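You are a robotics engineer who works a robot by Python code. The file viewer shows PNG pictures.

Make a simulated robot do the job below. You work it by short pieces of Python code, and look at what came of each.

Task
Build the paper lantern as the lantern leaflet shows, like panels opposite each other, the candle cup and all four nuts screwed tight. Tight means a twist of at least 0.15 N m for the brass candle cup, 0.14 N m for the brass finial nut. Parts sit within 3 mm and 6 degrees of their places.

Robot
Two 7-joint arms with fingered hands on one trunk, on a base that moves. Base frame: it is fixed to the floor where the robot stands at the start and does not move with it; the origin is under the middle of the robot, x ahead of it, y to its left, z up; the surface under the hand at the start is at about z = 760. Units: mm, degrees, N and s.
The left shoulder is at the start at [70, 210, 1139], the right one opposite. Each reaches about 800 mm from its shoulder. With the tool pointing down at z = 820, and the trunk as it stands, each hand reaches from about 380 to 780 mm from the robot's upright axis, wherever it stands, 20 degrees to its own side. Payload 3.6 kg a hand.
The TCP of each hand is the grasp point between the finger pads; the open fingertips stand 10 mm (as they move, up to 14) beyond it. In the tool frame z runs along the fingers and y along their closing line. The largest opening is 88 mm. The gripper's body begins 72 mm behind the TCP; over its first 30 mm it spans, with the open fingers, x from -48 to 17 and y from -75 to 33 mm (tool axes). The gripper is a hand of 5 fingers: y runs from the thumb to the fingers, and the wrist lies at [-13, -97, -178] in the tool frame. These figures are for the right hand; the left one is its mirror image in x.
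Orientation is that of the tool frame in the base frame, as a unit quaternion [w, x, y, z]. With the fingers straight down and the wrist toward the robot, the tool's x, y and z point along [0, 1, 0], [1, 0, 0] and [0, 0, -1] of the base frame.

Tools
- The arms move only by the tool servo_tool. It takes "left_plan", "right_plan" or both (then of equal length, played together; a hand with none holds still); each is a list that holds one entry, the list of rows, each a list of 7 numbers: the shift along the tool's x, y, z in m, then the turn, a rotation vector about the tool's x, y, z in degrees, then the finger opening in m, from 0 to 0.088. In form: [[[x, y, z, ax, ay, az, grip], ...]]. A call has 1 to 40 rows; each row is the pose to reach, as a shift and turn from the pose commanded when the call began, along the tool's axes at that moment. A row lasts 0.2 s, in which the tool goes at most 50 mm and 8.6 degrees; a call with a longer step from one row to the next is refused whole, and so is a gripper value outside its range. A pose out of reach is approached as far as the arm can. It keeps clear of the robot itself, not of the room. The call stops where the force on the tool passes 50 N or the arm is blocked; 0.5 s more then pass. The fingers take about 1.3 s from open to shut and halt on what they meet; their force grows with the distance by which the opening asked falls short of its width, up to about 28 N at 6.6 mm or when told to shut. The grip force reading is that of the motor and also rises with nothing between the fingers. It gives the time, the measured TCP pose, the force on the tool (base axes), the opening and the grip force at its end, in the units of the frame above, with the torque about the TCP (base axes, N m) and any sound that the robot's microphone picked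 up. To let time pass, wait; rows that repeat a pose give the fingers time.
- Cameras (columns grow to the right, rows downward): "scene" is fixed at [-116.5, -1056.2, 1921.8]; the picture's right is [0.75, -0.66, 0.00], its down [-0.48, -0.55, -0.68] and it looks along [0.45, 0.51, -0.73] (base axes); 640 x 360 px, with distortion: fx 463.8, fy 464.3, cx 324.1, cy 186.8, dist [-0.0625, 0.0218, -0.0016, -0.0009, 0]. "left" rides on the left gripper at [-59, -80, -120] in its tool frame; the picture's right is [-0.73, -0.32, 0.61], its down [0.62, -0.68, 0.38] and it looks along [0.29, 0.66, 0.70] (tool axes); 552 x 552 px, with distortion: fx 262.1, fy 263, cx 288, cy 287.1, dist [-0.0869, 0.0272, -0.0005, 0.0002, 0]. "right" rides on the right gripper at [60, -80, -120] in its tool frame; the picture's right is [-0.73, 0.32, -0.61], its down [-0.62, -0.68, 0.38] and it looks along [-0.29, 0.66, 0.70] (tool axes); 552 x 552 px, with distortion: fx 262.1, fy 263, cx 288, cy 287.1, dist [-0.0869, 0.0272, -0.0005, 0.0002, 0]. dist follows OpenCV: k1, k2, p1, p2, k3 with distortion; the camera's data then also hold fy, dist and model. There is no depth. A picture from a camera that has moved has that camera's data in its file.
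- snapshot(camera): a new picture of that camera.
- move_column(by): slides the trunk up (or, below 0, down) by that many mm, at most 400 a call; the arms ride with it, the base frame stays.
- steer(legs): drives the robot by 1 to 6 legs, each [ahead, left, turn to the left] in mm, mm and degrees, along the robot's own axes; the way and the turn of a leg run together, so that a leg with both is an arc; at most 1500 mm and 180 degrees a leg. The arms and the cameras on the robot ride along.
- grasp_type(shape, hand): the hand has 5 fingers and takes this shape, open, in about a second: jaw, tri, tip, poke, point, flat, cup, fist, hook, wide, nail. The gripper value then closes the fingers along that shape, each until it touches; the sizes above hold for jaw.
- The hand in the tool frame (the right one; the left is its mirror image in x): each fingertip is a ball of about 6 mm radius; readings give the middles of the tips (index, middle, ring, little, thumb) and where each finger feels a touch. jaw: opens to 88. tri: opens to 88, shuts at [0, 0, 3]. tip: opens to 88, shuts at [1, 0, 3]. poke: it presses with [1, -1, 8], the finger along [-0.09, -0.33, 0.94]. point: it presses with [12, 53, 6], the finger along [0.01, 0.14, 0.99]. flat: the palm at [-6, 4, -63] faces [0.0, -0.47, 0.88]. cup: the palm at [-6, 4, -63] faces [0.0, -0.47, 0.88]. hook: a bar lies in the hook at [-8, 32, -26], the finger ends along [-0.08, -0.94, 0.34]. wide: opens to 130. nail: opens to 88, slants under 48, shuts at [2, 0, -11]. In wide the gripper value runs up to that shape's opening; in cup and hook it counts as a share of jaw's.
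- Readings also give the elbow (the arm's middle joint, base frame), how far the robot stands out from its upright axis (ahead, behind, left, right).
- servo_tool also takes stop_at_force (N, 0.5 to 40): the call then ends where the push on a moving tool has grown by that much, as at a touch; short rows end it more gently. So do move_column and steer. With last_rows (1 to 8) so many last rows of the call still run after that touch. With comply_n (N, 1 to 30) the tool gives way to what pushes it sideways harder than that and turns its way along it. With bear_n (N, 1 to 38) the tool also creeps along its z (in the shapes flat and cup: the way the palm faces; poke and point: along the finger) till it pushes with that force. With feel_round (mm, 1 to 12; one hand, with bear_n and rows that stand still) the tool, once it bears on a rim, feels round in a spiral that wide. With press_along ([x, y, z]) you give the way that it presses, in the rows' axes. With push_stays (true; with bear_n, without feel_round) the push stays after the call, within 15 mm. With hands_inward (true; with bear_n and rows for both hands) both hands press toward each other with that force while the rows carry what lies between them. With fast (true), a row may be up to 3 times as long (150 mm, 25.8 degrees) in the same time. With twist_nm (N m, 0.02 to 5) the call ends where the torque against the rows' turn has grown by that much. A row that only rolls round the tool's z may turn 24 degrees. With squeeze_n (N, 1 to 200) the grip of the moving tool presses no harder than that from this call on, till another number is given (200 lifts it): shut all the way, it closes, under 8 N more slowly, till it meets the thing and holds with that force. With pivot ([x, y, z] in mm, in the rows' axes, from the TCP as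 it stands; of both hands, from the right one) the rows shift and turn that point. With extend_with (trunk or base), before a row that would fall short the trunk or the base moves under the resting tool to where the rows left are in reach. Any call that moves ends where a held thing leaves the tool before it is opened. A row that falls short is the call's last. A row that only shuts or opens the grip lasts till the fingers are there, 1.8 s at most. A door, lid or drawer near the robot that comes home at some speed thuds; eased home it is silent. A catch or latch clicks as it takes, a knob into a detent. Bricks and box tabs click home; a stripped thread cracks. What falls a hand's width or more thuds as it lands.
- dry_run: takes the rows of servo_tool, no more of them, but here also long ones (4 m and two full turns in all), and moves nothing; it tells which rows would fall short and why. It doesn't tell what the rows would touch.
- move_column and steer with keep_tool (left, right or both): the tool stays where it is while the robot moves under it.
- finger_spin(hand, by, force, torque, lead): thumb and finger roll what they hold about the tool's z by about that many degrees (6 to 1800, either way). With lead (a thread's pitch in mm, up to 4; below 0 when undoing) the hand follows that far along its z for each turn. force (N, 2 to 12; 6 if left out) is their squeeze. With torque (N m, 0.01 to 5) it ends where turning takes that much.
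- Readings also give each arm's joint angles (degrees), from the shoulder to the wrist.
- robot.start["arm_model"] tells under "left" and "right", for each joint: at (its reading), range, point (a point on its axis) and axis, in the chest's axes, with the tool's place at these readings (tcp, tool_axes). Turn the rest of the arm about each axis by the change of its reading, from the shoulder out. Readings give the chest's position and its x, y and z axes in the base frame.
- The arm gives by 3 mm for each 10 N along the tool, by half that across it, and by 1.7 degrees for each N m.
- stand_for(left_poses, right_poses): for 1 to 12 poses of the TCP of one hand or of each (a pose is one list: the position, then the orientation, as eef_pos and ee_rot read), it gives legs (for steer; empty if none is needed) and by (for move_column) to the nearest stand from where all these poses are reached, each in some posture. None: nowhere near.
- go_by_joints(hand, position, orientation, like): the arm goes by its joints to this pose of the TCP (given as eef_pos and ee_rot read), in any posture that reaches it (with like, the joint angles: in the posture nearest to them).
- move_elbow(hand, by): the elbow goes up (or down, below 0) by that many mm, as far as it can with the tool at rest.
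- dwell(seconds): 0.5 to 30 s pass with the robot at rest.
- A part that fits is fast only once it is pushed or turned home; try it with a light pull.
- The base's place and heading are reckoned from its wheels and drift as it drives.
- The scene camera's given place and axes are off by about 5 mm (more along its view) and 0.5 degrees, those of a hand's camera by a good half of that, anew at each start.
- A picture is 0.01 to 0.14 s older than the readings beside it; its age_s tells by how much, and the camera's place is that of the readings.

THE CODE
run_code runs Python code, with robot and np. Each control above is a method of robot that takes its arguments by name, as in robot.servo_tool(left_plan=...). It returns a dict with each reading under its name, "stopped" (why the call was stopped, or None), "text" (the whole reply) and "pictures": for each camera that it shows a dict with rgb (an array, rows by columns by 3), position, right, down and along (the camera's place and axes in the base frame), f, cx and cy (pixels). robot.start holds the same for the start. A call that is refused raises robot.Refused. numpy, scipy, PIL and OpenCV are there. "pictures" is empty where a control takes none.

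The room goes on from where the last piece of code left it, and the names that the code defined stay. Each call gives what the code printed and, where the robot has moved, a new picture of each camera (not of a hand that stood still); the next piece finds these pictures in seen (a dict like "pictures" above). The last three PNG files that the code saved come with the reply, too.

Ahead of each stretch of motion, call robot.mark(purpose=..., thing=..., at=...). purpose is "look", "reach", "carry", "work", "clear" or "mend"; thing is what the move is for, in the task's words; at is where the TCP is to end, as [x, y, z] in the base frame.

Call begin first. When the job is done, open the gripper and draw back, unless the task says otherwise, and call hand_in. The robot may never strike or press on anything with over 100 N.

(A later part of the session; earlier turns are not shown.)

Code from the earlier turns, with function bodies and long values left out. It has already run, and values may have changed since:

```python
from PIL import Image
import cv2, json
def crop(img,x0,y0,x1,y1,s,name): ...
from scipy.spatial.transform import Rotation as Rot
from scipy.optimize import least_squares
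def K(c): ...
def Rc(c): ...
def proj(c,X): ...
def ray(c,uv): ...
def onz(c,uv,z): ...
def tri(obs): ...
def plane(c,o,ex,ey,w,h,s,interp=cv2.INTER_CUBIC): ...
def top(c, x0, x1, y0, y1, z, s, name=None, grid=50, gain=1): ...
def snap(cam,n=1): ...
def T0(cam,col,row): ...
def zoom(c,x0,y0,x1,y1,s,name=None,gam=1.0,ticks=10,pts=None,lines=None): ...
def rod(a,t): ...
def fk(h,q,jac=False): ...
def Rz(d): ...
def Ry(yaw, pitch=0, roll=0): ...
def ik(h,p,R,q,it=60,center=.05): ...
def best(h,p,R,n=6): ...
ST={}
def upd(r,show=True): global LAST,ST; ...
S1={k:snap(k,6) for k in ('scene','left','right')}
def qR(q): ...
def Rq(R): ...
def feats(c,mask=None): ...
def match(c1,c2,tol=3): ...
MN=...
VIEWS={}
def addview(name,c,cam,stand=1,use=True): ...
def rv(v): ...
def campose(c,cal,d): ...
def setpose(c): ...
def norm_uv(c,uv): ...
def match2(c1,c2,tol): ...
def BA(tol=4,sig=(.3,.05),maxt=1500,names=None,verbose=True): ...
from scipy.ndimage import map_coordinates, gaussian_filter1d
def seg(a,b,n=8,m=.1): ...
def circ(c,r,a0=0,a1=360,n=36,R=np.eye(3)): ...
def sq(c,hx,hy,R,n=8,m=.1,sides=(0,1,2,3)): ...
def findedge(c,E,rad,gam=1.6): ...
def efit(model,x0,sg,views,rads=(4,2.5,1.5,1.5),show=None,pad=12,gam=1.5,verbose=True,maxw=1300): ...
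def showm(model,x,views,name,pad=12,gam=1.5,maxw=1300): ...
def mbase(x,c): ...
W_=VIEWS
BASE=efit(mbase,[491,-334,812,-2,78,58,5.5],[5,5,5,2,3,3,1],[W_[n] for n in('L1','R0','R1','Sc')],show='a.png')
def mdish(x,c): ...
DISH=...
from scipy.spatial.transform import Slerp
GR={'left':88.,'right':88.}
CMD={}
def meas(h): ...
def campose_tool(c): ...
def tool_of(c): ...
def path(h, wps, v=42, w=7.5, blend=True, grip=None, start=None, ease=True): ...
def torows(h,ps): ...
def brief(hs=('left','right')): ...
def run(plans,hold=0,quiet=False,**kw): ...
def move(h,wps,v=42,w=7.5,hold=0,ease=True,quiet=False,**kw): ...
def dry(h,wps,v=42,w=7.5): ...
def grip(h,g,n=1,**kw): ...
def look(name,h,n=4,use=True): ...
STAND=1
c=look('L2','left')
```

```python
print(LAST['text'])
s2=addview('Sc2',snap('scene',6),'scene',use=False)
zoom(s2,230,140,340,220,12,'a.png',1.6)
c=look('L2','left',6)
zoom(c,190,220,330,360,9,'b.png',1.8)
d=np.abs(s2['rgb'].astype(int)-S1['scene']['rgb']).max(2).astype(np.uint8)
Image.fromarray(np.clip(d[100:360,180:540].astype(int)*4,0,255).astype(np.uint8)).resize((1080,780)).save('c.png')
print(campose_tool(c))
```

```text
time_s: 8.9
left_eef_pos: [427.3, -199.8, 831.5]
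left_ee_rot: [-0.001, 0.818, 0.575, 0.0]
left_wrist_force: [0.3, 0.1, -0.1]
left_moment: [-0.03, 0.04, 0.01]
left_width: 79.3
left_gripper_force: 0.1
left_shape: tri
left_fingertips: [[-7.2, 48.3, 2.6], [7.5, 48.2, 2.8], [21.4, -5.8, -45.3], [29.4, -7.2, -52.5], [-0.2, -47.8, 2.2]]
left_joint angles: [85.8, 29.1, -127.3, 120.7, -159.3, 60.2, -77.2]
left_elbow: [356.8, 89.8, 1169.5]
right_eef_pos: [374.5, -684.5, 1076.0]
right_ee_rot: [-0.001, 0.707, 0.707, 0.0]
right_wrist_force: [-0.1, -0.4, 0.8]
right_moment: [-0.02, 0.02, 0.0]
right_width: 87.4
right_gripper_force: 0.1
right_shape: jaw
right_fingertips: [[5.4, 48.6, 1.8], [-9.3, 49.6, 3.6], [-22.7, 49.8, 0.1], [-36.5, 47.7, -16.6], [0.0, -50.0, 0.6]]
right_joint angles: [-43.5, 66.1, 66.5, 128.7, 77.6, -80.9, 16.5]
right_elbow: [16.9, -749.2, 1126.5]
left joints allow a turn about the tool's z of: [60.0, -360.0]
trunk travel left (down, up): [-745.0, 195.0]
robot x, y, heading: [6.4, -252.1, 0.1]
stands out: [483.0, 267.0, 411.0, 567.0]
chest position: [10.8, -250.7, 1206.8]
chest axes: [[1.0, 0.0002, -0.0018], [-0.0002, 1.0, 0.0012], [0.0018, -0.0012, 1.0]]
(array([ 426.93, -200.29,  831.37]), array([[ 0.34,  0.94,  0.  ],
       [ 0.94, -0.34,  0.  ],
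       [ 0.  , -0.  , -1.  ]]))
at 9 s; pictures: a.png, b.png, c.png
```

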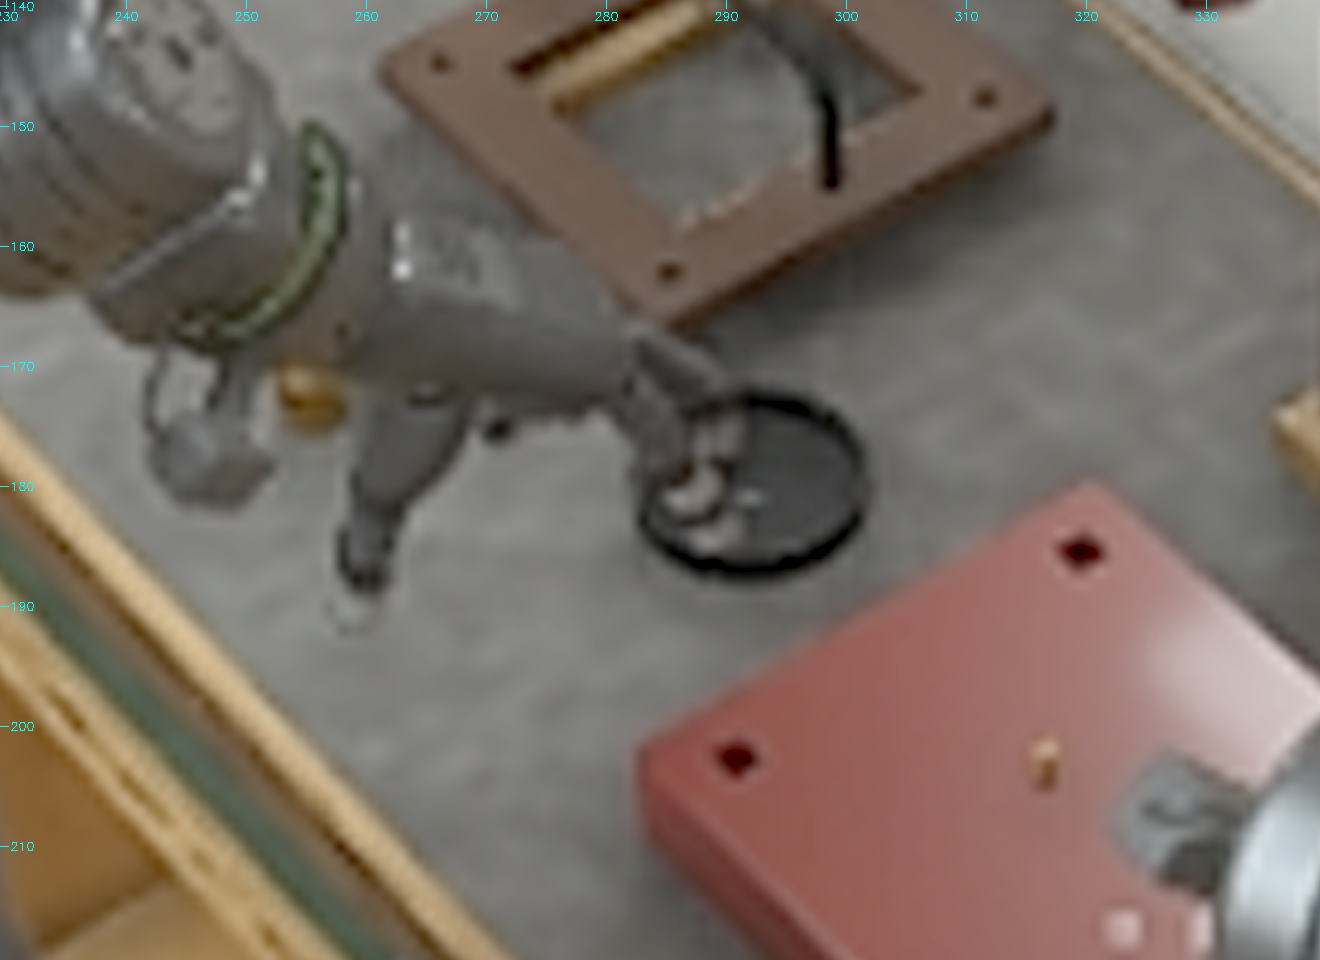

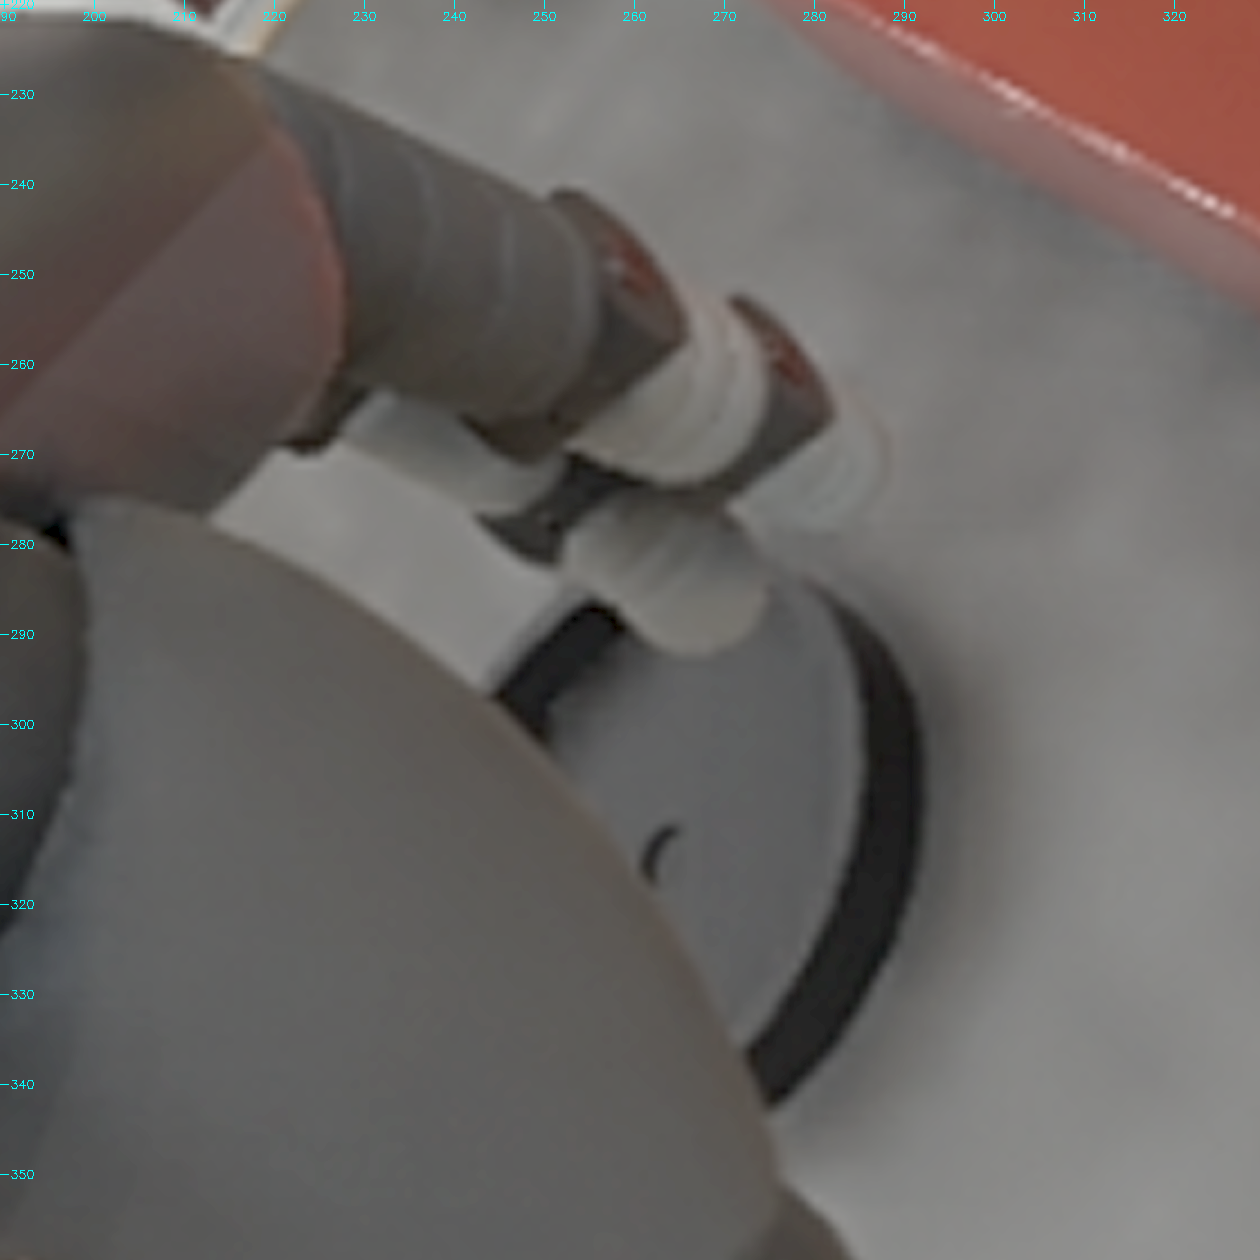

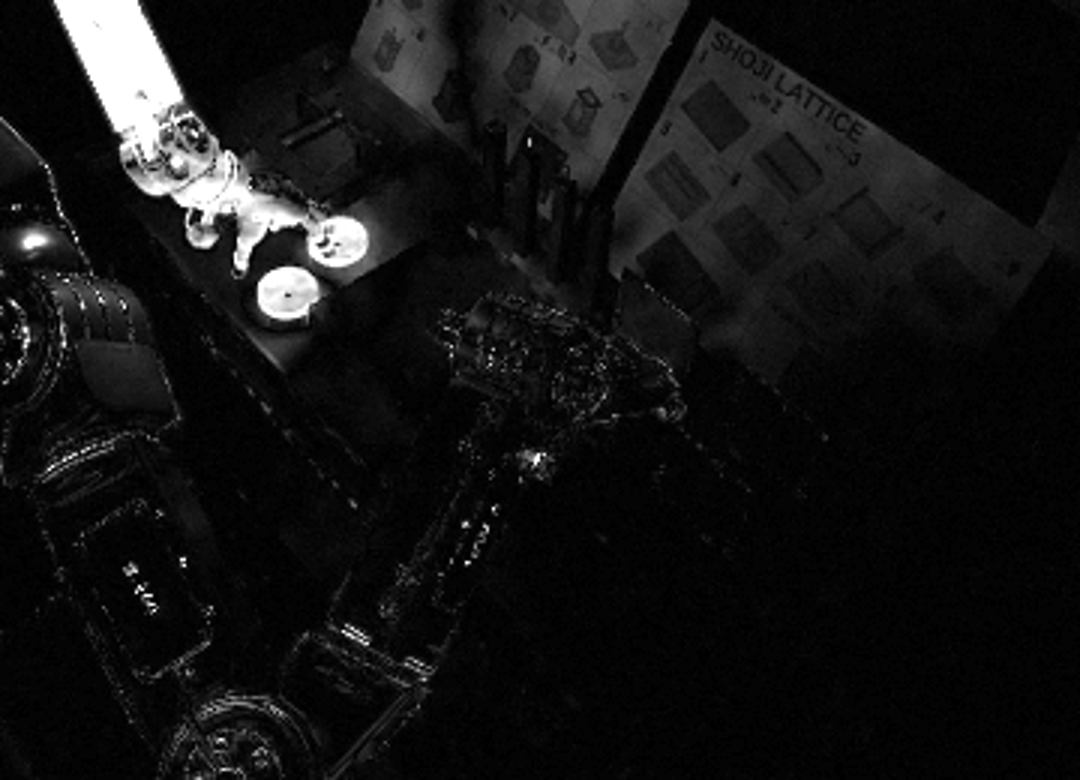

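```python
p=onz(W_['Sc2'],(292,181),776);print(p)
X,tr,e,ti=BA(4)
BASE=efit(mbase,BASE,[5,5,5,2,3,3,1],[W_[n] for n in('L1','R0','R1','L2')])
DISH=efit(mdish,[p[0],p[1],775,33.7,9],[5,5,.5,.2,.3],[W_[n] for n in('L2','Sc2')],show='b.png',gam=2)
print(onz(W_['L2'],(264.5,315.5),777))
dry('left',[([DISH[0],DISH[1],815],Ry(-20),86),([DISH[0],DISH[1],786],Ry(-20),86)])
```

```text
[ 518.72 -175.62  776.  ]
left [0.07 4.13 0.16 0.16 0.33 0.03] +- [1.61 1.49 1.67 0.1  0.13 0.11]
right [ 1.75  0.61 -1.95  0.06  0.12 -0.25] +- [1.67 1.67 1.67 0.15 0.1  0.1 ]
scene [ 5.6   0.79  4.64  0.28  0.06 -0.16] +- [2.67 2.19 2.56 0.09 0.1  0.14]
stand0 [-1.44 -4.49 -0.27  0.01 -0.   -0.04] +- [0.83 0.78 0.27 0.02 0.02 0.05]
L0 737 0.06 [-0.12 -0.13 -0.15 -0.05 -0.05  0.01]
R0 598 0.06 [ 0.11  0.1  -0.12  0.02  0.01 -0.01]
L1 740 0.07 [ 0.07  0.05  0.08  0.06  0.06 -0.04]
R1 555 0.05 [-0.12 -0.12  0.15 -0.02 -0.01  0.  ]
Sc 562 0.09 [0. 0. 0. 0. 0. 0.]
L2 199 0.07 [ 0.05  0.11  0.05 -0.   -0.02  0.04]
fit [ 489.74 -335.43  811.14   -2.17   78.03   58.04    5.05] sd [0.07 0.06 0.08 0.04 0.05 0.05 0.05] med res 0.20 n 353 / 416
fit [ 515.73 -175.33  774.78   33.92    9.22] sd [0.38 0.23 0.39 0.15 0.26] med res 0.23 n 61 / 84
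[ 513.37 -175.73  777.  ]
5 every row is in reach
left fingertips at the last pose, as now bent (base frame): [[557.0, -198.0, 784.0], [561.0, -185.0, 784.0], [515.0, -153.0, 833.0], [518.0, -144.0, 839.0], [469.0, -159.0, 785.0]]
at 9 s; pictures: scene, b.png
```

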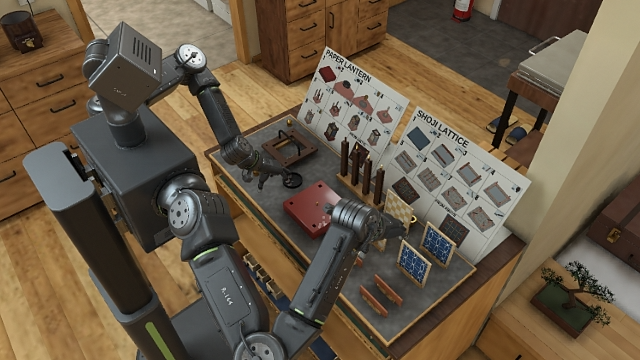

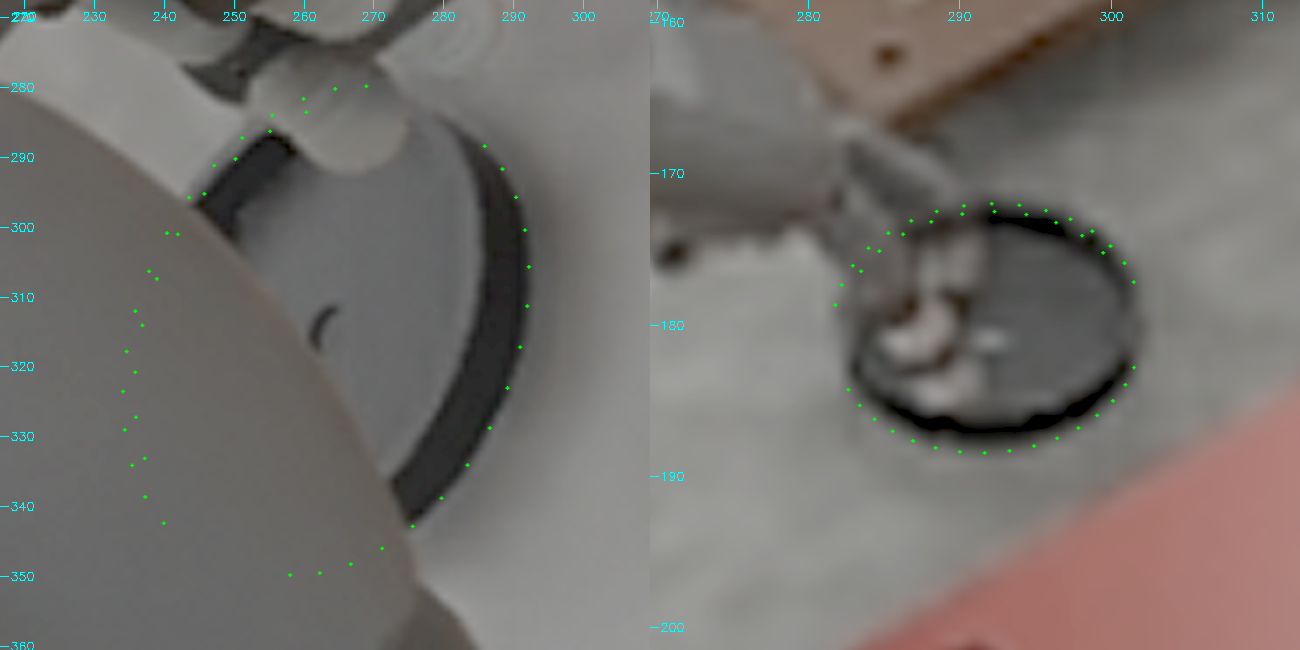

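```python
def sync(h,c=None):
    CMD[h]=tool_of(c) if c is not None else meas(h)
sync('left',W_['L2'])
robot.mark(purpose='reach',thing='drip dish',at=[515,-175,786])
move('left',[([505,-178,822],Ry(-20),86),([515.5,-175.3,803],Ry(-20),86)],v=30)
c=look('L3','left');print(tool_of(c)[0],ST['left_fingertips'])
DISH=efit(mdish,DISH,[5,5,.3,.2,.3],[c],show='a.png',gam=2,pad=40)
```

```text
t 10.5 stopped: None {}
left pos [ 514.6 -174.7  801.1] dcmd [-0.9  0.6 -1.9] drot [-0.23  0.12 -0.2 ] F [0.3, 0.8, -0.1] M [-0.01, 0.01, 0.0] w 81.0 gf 0.1 
   q [82.3, 29.7, -124.7, 100.6, -154.5, 43.4, -88.7] elbow [347.6, 94.6, 1159.5]
  | left joints allow a turn about the tool's z of: [50.0, -130.0]
[ 513.07 -174.33  802.08] [[-7.2, 48.3, 2.6], [6.9, 48.5, 3.8], [21.4, -5.8, -45.3], [29.4, -7.2, -52.5], [0.7, -48.7, 2.3]]
fit [ 513.58 -175.06  774.77   33.88    9.31] sd [0.22 0.1  0.29 0.12 0.26] med res 0.25 n 36 / 42
at 10 s; pictures: scene, left, a.png
```

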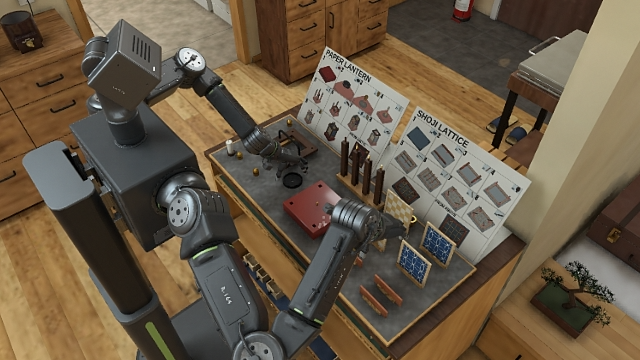

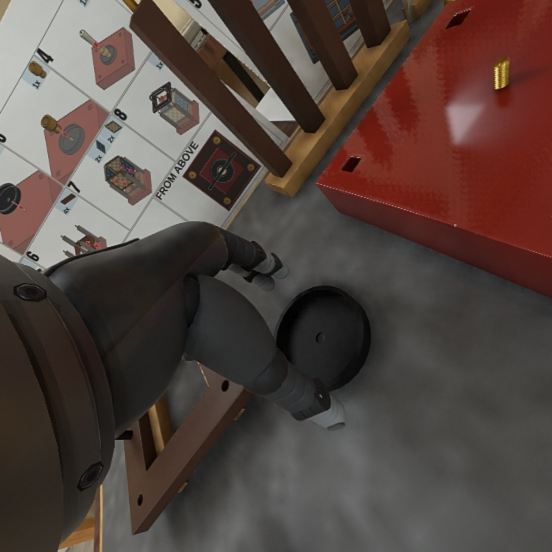

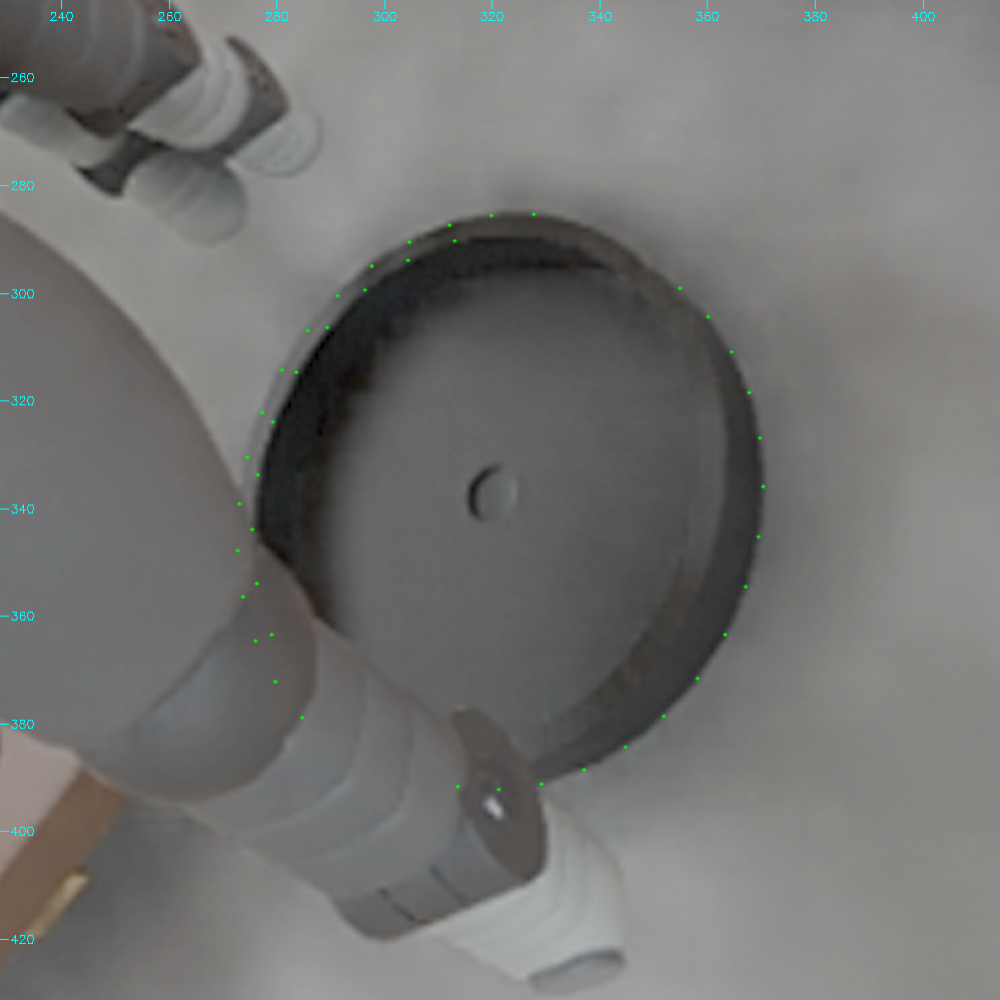

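```python
r=robot.snapshot(camera='left');print({k:v for k,v in r.items() if k!='pictures'})
sync('left',W_['L3'])
move('left',[([513.8,-175.1,790],Ry(-20),84),([513.8,-175.1,780],Ry(-20),84)],v=4,ease=False,stop_at_force=2.5)
print(ST['left_fingertips'])
```

```text
{'stopped': None, 'text': 'taken', 'taken': ''}
  cmd was [ 513.8 -175.1  780. ]
t 12.5 stopped: stopped in row 6 (left hand): the force on the tool changed by as much as was asked; the commanded pose now lies on the row's line, as far along as the tool got {}
left pos [ 517.2 -176.7  781.2] dcmd [0. 0. 0.] drot [-0.25 -0.04 -0.04] F [-0.8, -0.4, 0.2] M [-0.03, 0.0, -0.01] w 79.2 gf 0.0 
   q [79.1, 28.2, -124.2, 96.7, -156.7, 42.1, -88.0] elbow [351.4, 85.4, 1143.0]
  | left joints allow a turn about the tool's z of: [50.0, -120.0]
  | stopped in row 6 (left hand): the force on the tool changed by as much as was asked; the commanded pose now lies on the row's line, as far along as the tool got
[[-7.2, 48.3, 2.6], [7.4, 48.0, 3.2], [21.4, -5.8, -45.3], [29.4, -7.2, -52.5], [-0.3, -48.1, 2.0]]
at 13 s; pictures: scene, left
```

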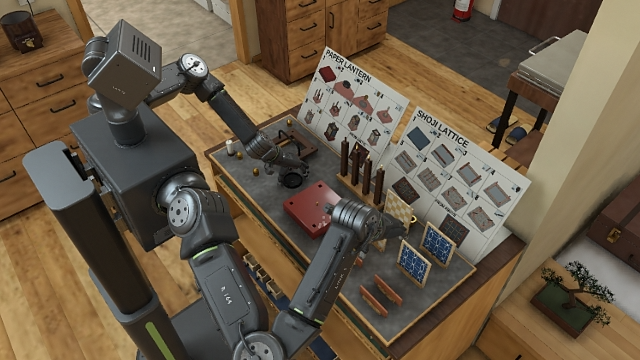

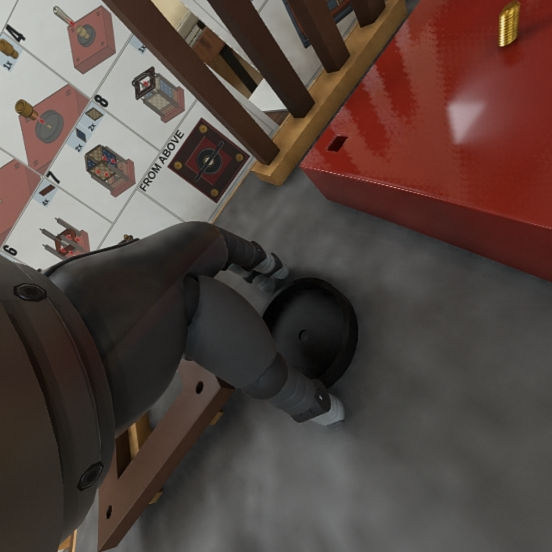

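```python
c=look('L4','left');print(tool_of(c)[0],campose_tool(seen['left'] | dict(raw=(seen['left']['position'],Rc(seen['left'])),cam='left'))[0],ST['chest position'])
X,tr,e,ti=BA(4)
print(tool_of(W_['L4'])[0])
for n in ('L2','L3','L4'): efit(mdish,DISH,[5,5,.1,.2,.3],[W_[n]])
DISH=efit(mdish,DISH,[5,5,5,.5,.5],[W_[n] for n in ('L2','L3','L4')],show='a.png',gam=2,pad=20)
BASE=efit(mbase,BASE,[5,5,5,2,3,3,1],[W_[n] for n in('L1','R0','R1','L2','L3','L4')])
```

```text
[ 518.73 -177.22  780.99] [ 518.73 -177.22  780.99] [11.9, -249.4, 1212.7]
left [0.24 3.95 0.11 0.2  0.29 0.03] +- [1.58 1.45 1.66 0.09 0.11 0.11]
right [ 2.18  1.41 -1.92  0.1   0.14 -0.21] +- [1.65 1.59 1.64 0.14 0.09 0.09]
scene [ 6.14  0.54  2.12  0.33  0.08 -0.17] +- [2.51 2.12 2.32 0.08 0.09 0.13]
stand0 [-1.7  -4.02 -0.35  0.01  0.   -0.04] +- [0.81 0.74 0.26 0.02 0.02 0.05]
L0 755 0.07 [-0.11 -0.1  -0.19 -0.06 -0.05  0.01]
R0 607 0.06 [ 0.1   0.08 -0.16  0.02  0.01 -0.01]
L1 748 0.07 [ 0.11  0.02  0.07  0.05  0.07 -0.04]
R1 544 0.05 [-0.12 -0.11  0.19 -0.01 -0.01  0.  ]
Sc 555 0.09 [0. 0. 0. 0. 0. 0.]
L2 285 0.09 [-0.19  0.17 -0.32 -0.02  0.05  0.05]
L3 239 0.08 [ 0.78 -0.17  0.2   0.02 -0.03 -0.04]
L4 224 0.08 [-0.59  0.14  0.21  0.01 -0.05  0.03]
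[ 518.15 -177.08  781.2 ]
fit [ 514.19 -175.66  774.77   33.84    9.33] sd [0.23 0.23 0.1  0.16 0.26] med res 0.12 n 20 / 42
fit [ 514.33 -175.49  774.78   33.88    9.42] sd [0.15 0.1  0.1  0.11 0.25] med res 0.25 n 36 / 42
fit [ 515.16 -175.79  774.77   33.83    9.45] sd [0.17 0.15 0.1  0.14 0.25] med res 0.26 n 26 / 42
fit [ 514.56 -175.47  774.39   33.87    9.97] sd [0.32 0.13 0.36 0.17 0.35] med res 0.24 n 79 / 126
fit [ 489.23 -335.82  810.28   -2.16   78.     58.05    5.1 ] sd [0.06 0.05 0.06 0.03 0.04 0.05 0.04] med res 0.22 n 440 / 624
at 13 s; pictures: a.png
```

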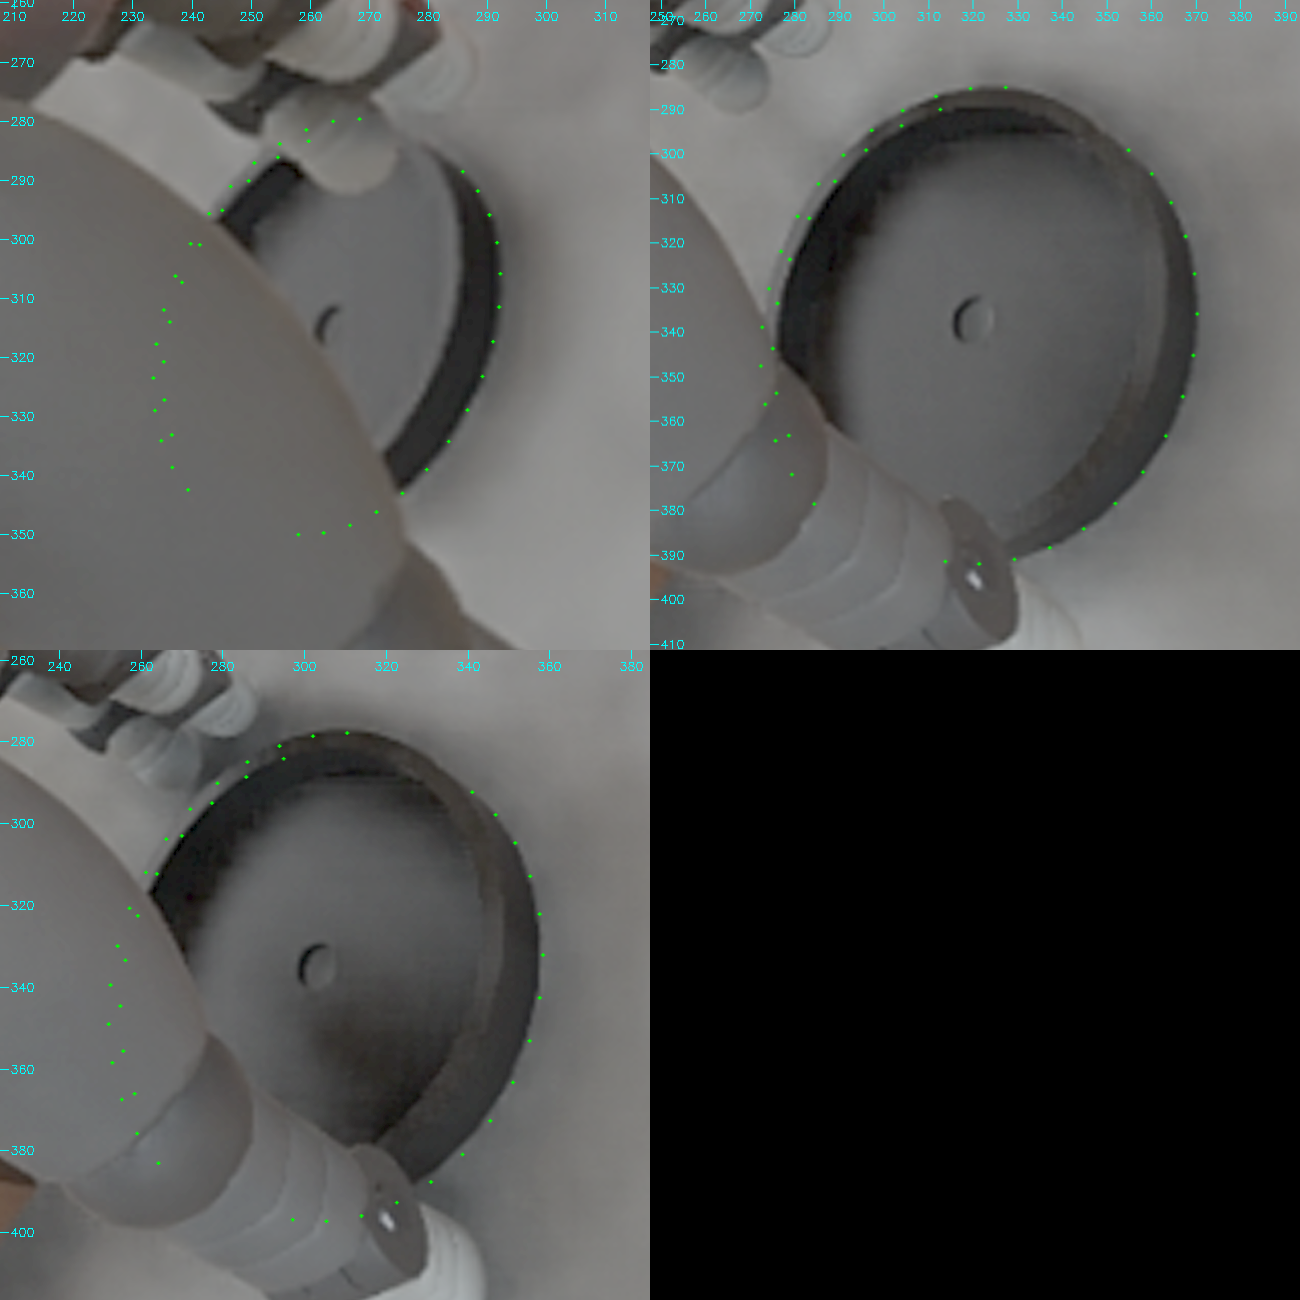

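```python
def sph(c,X,r,n=24):
    d=X-c['position'];d/=np.linalg.norm(d);a=np.cross(d,[.3,.5,.8]);a/=np.linalg.norm(a);b=np.cross(d,a)
    t=np.linspace(0,2*np.pi,n+1)[:,None];return proj(c,X+r*(np.cos(t)*a+np.sin(t)*b))
def tipsview(c,tips,name,box=(220,230,380,450),s=6):
    p,R=tool_of(c)
    zoom(c,*box,s,name,1.6,lines=[sph(c,p+R@np.array(t),6) for t in tips])
tipsview(W_['L4'],ST['left_fingertips'],'a.png')
tipsview(W_['R1'],ST['right_fingertips'],'b.png',(200,230,360,450))
```

```text
at 13 s; pictures: a.png, b.png
```

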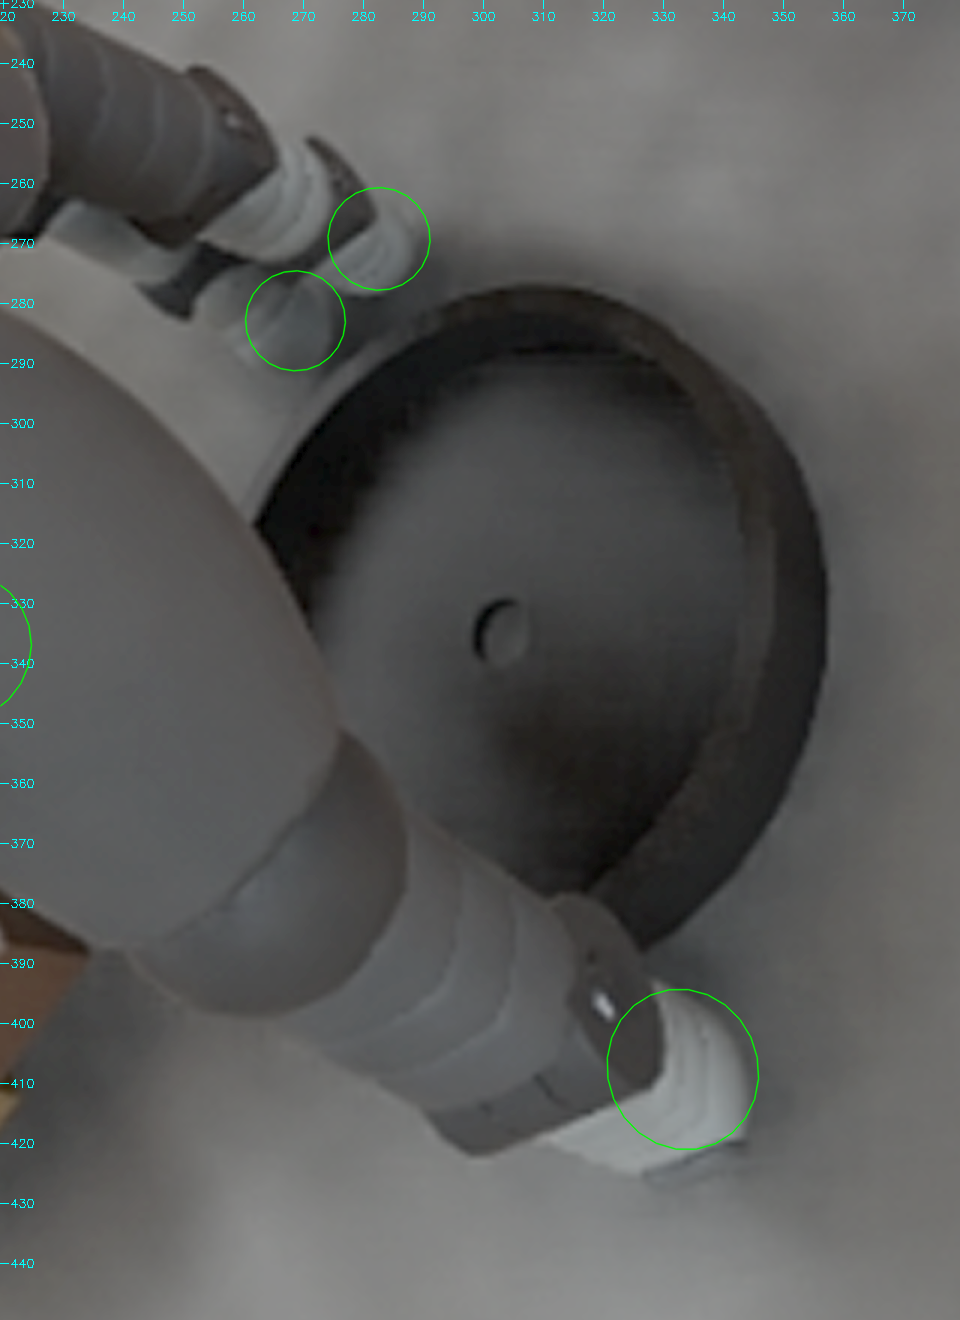

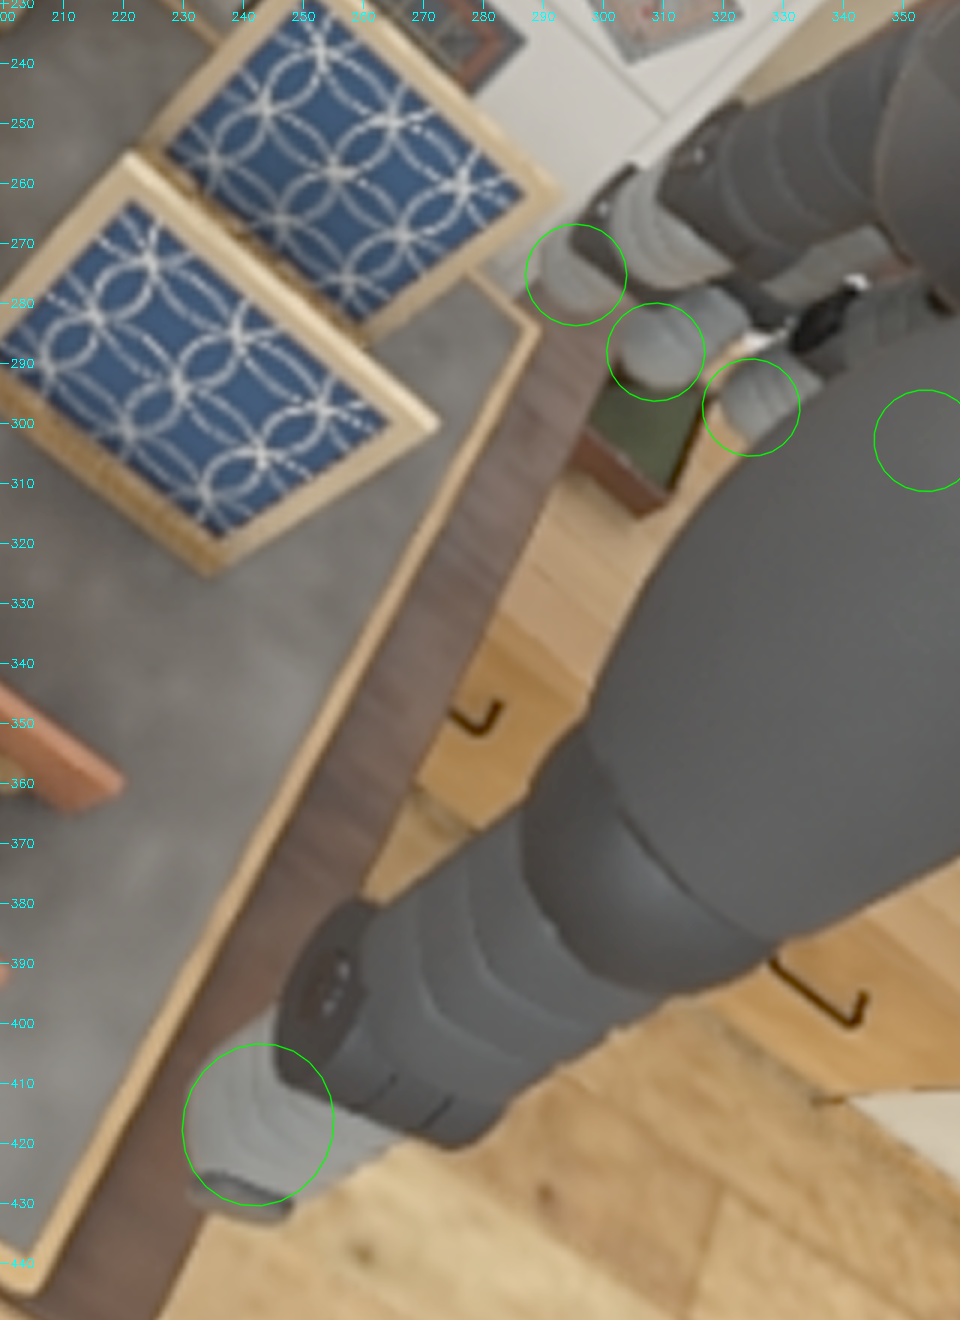

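```python
CMD['left']=(np.array([518.,-177,781.1]),Ry(-20))
run({'left':[(np.array([515.5,-176,782]),Ry(-20),76),(np.array([515,-175.6,782]),Ry(-20),72)]},quiet=True)
grip('left',55,squeeze_n=10)
print(ST['left_fingertips'])
robot.mark(purpose='carry',thing='drip dish',at=[489,-336,819])
if 58<ST['left_width']<72:
    move('left',[([514,-178,815],Ry(-20)),([508,-215,848],Ry(-20)),([489.3,-335.8,843],Ry(-20))],v=30,hold=1)
    c=look('L5','left');print(tool_of(c)[0])
    zoom(c,230,240,400,420,7,'a.png',1.8)
```

```text
t 14.7 stopped: None {}
left pos [ 515.9 -173.7  782.5] dcmd [0.9 1.9 0.5] drot [-0.25 -0.04 -0.04] F [-0.4, -0.2, 0.2] M [0.01, -0.01, -0.01] w 69.7 gf 10.2 
   q [79.2, 28.8, -124.3, 97.5, -157.0, 42.4, -87.9] elbow [347.3, 90.1, 1143.2]
  | left_mean force: [0.12, -0.26, 0.07]
  | left_touch: [[-5.6, 36.2, 2.7], [6.4, 36.2, 3.6], -, -, [-0.3, -31.2, 2.9]]
  | right_mean force: [0.14, 0.13, 0.17]
  | left joints allow a turn about the tool's z of: [50.0, -130.0]
[[-6.6, 40.0, 4.5], [8.2, 40.1, 3.8], [21.2, -4.0, -55.5], [30.6, -4.2, -59.2], [0.6, -35.2, 2.6]]
t 17.1 stopped: None {}
left pos [ 489.9 -334.2  843.7] dcmd [0.6 1.6 0.7] drot [-0.16  0.03 -0.04] F [-0.1, 0.6, -1.0] M [0.03, 0.01, -0.02] w 62.6 gf 9.9 
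   q [82.6, 6.4, -117.4, 94.3, -143.3, 57.9, -85.8] elbow [377.3, -27.2, 1161.8]
  | left_touch: [[-5.9, 36.6, 3.1], [7.5, 34.7, 2.8], -, -, [0.5, -30.6, 2.5]]
  | left joints allow a turn about the tool's z of: [50.0, -70.0]
[ 488.77 -334.26  843.75]
at 17 s; pictures: scene, left, a.png
```

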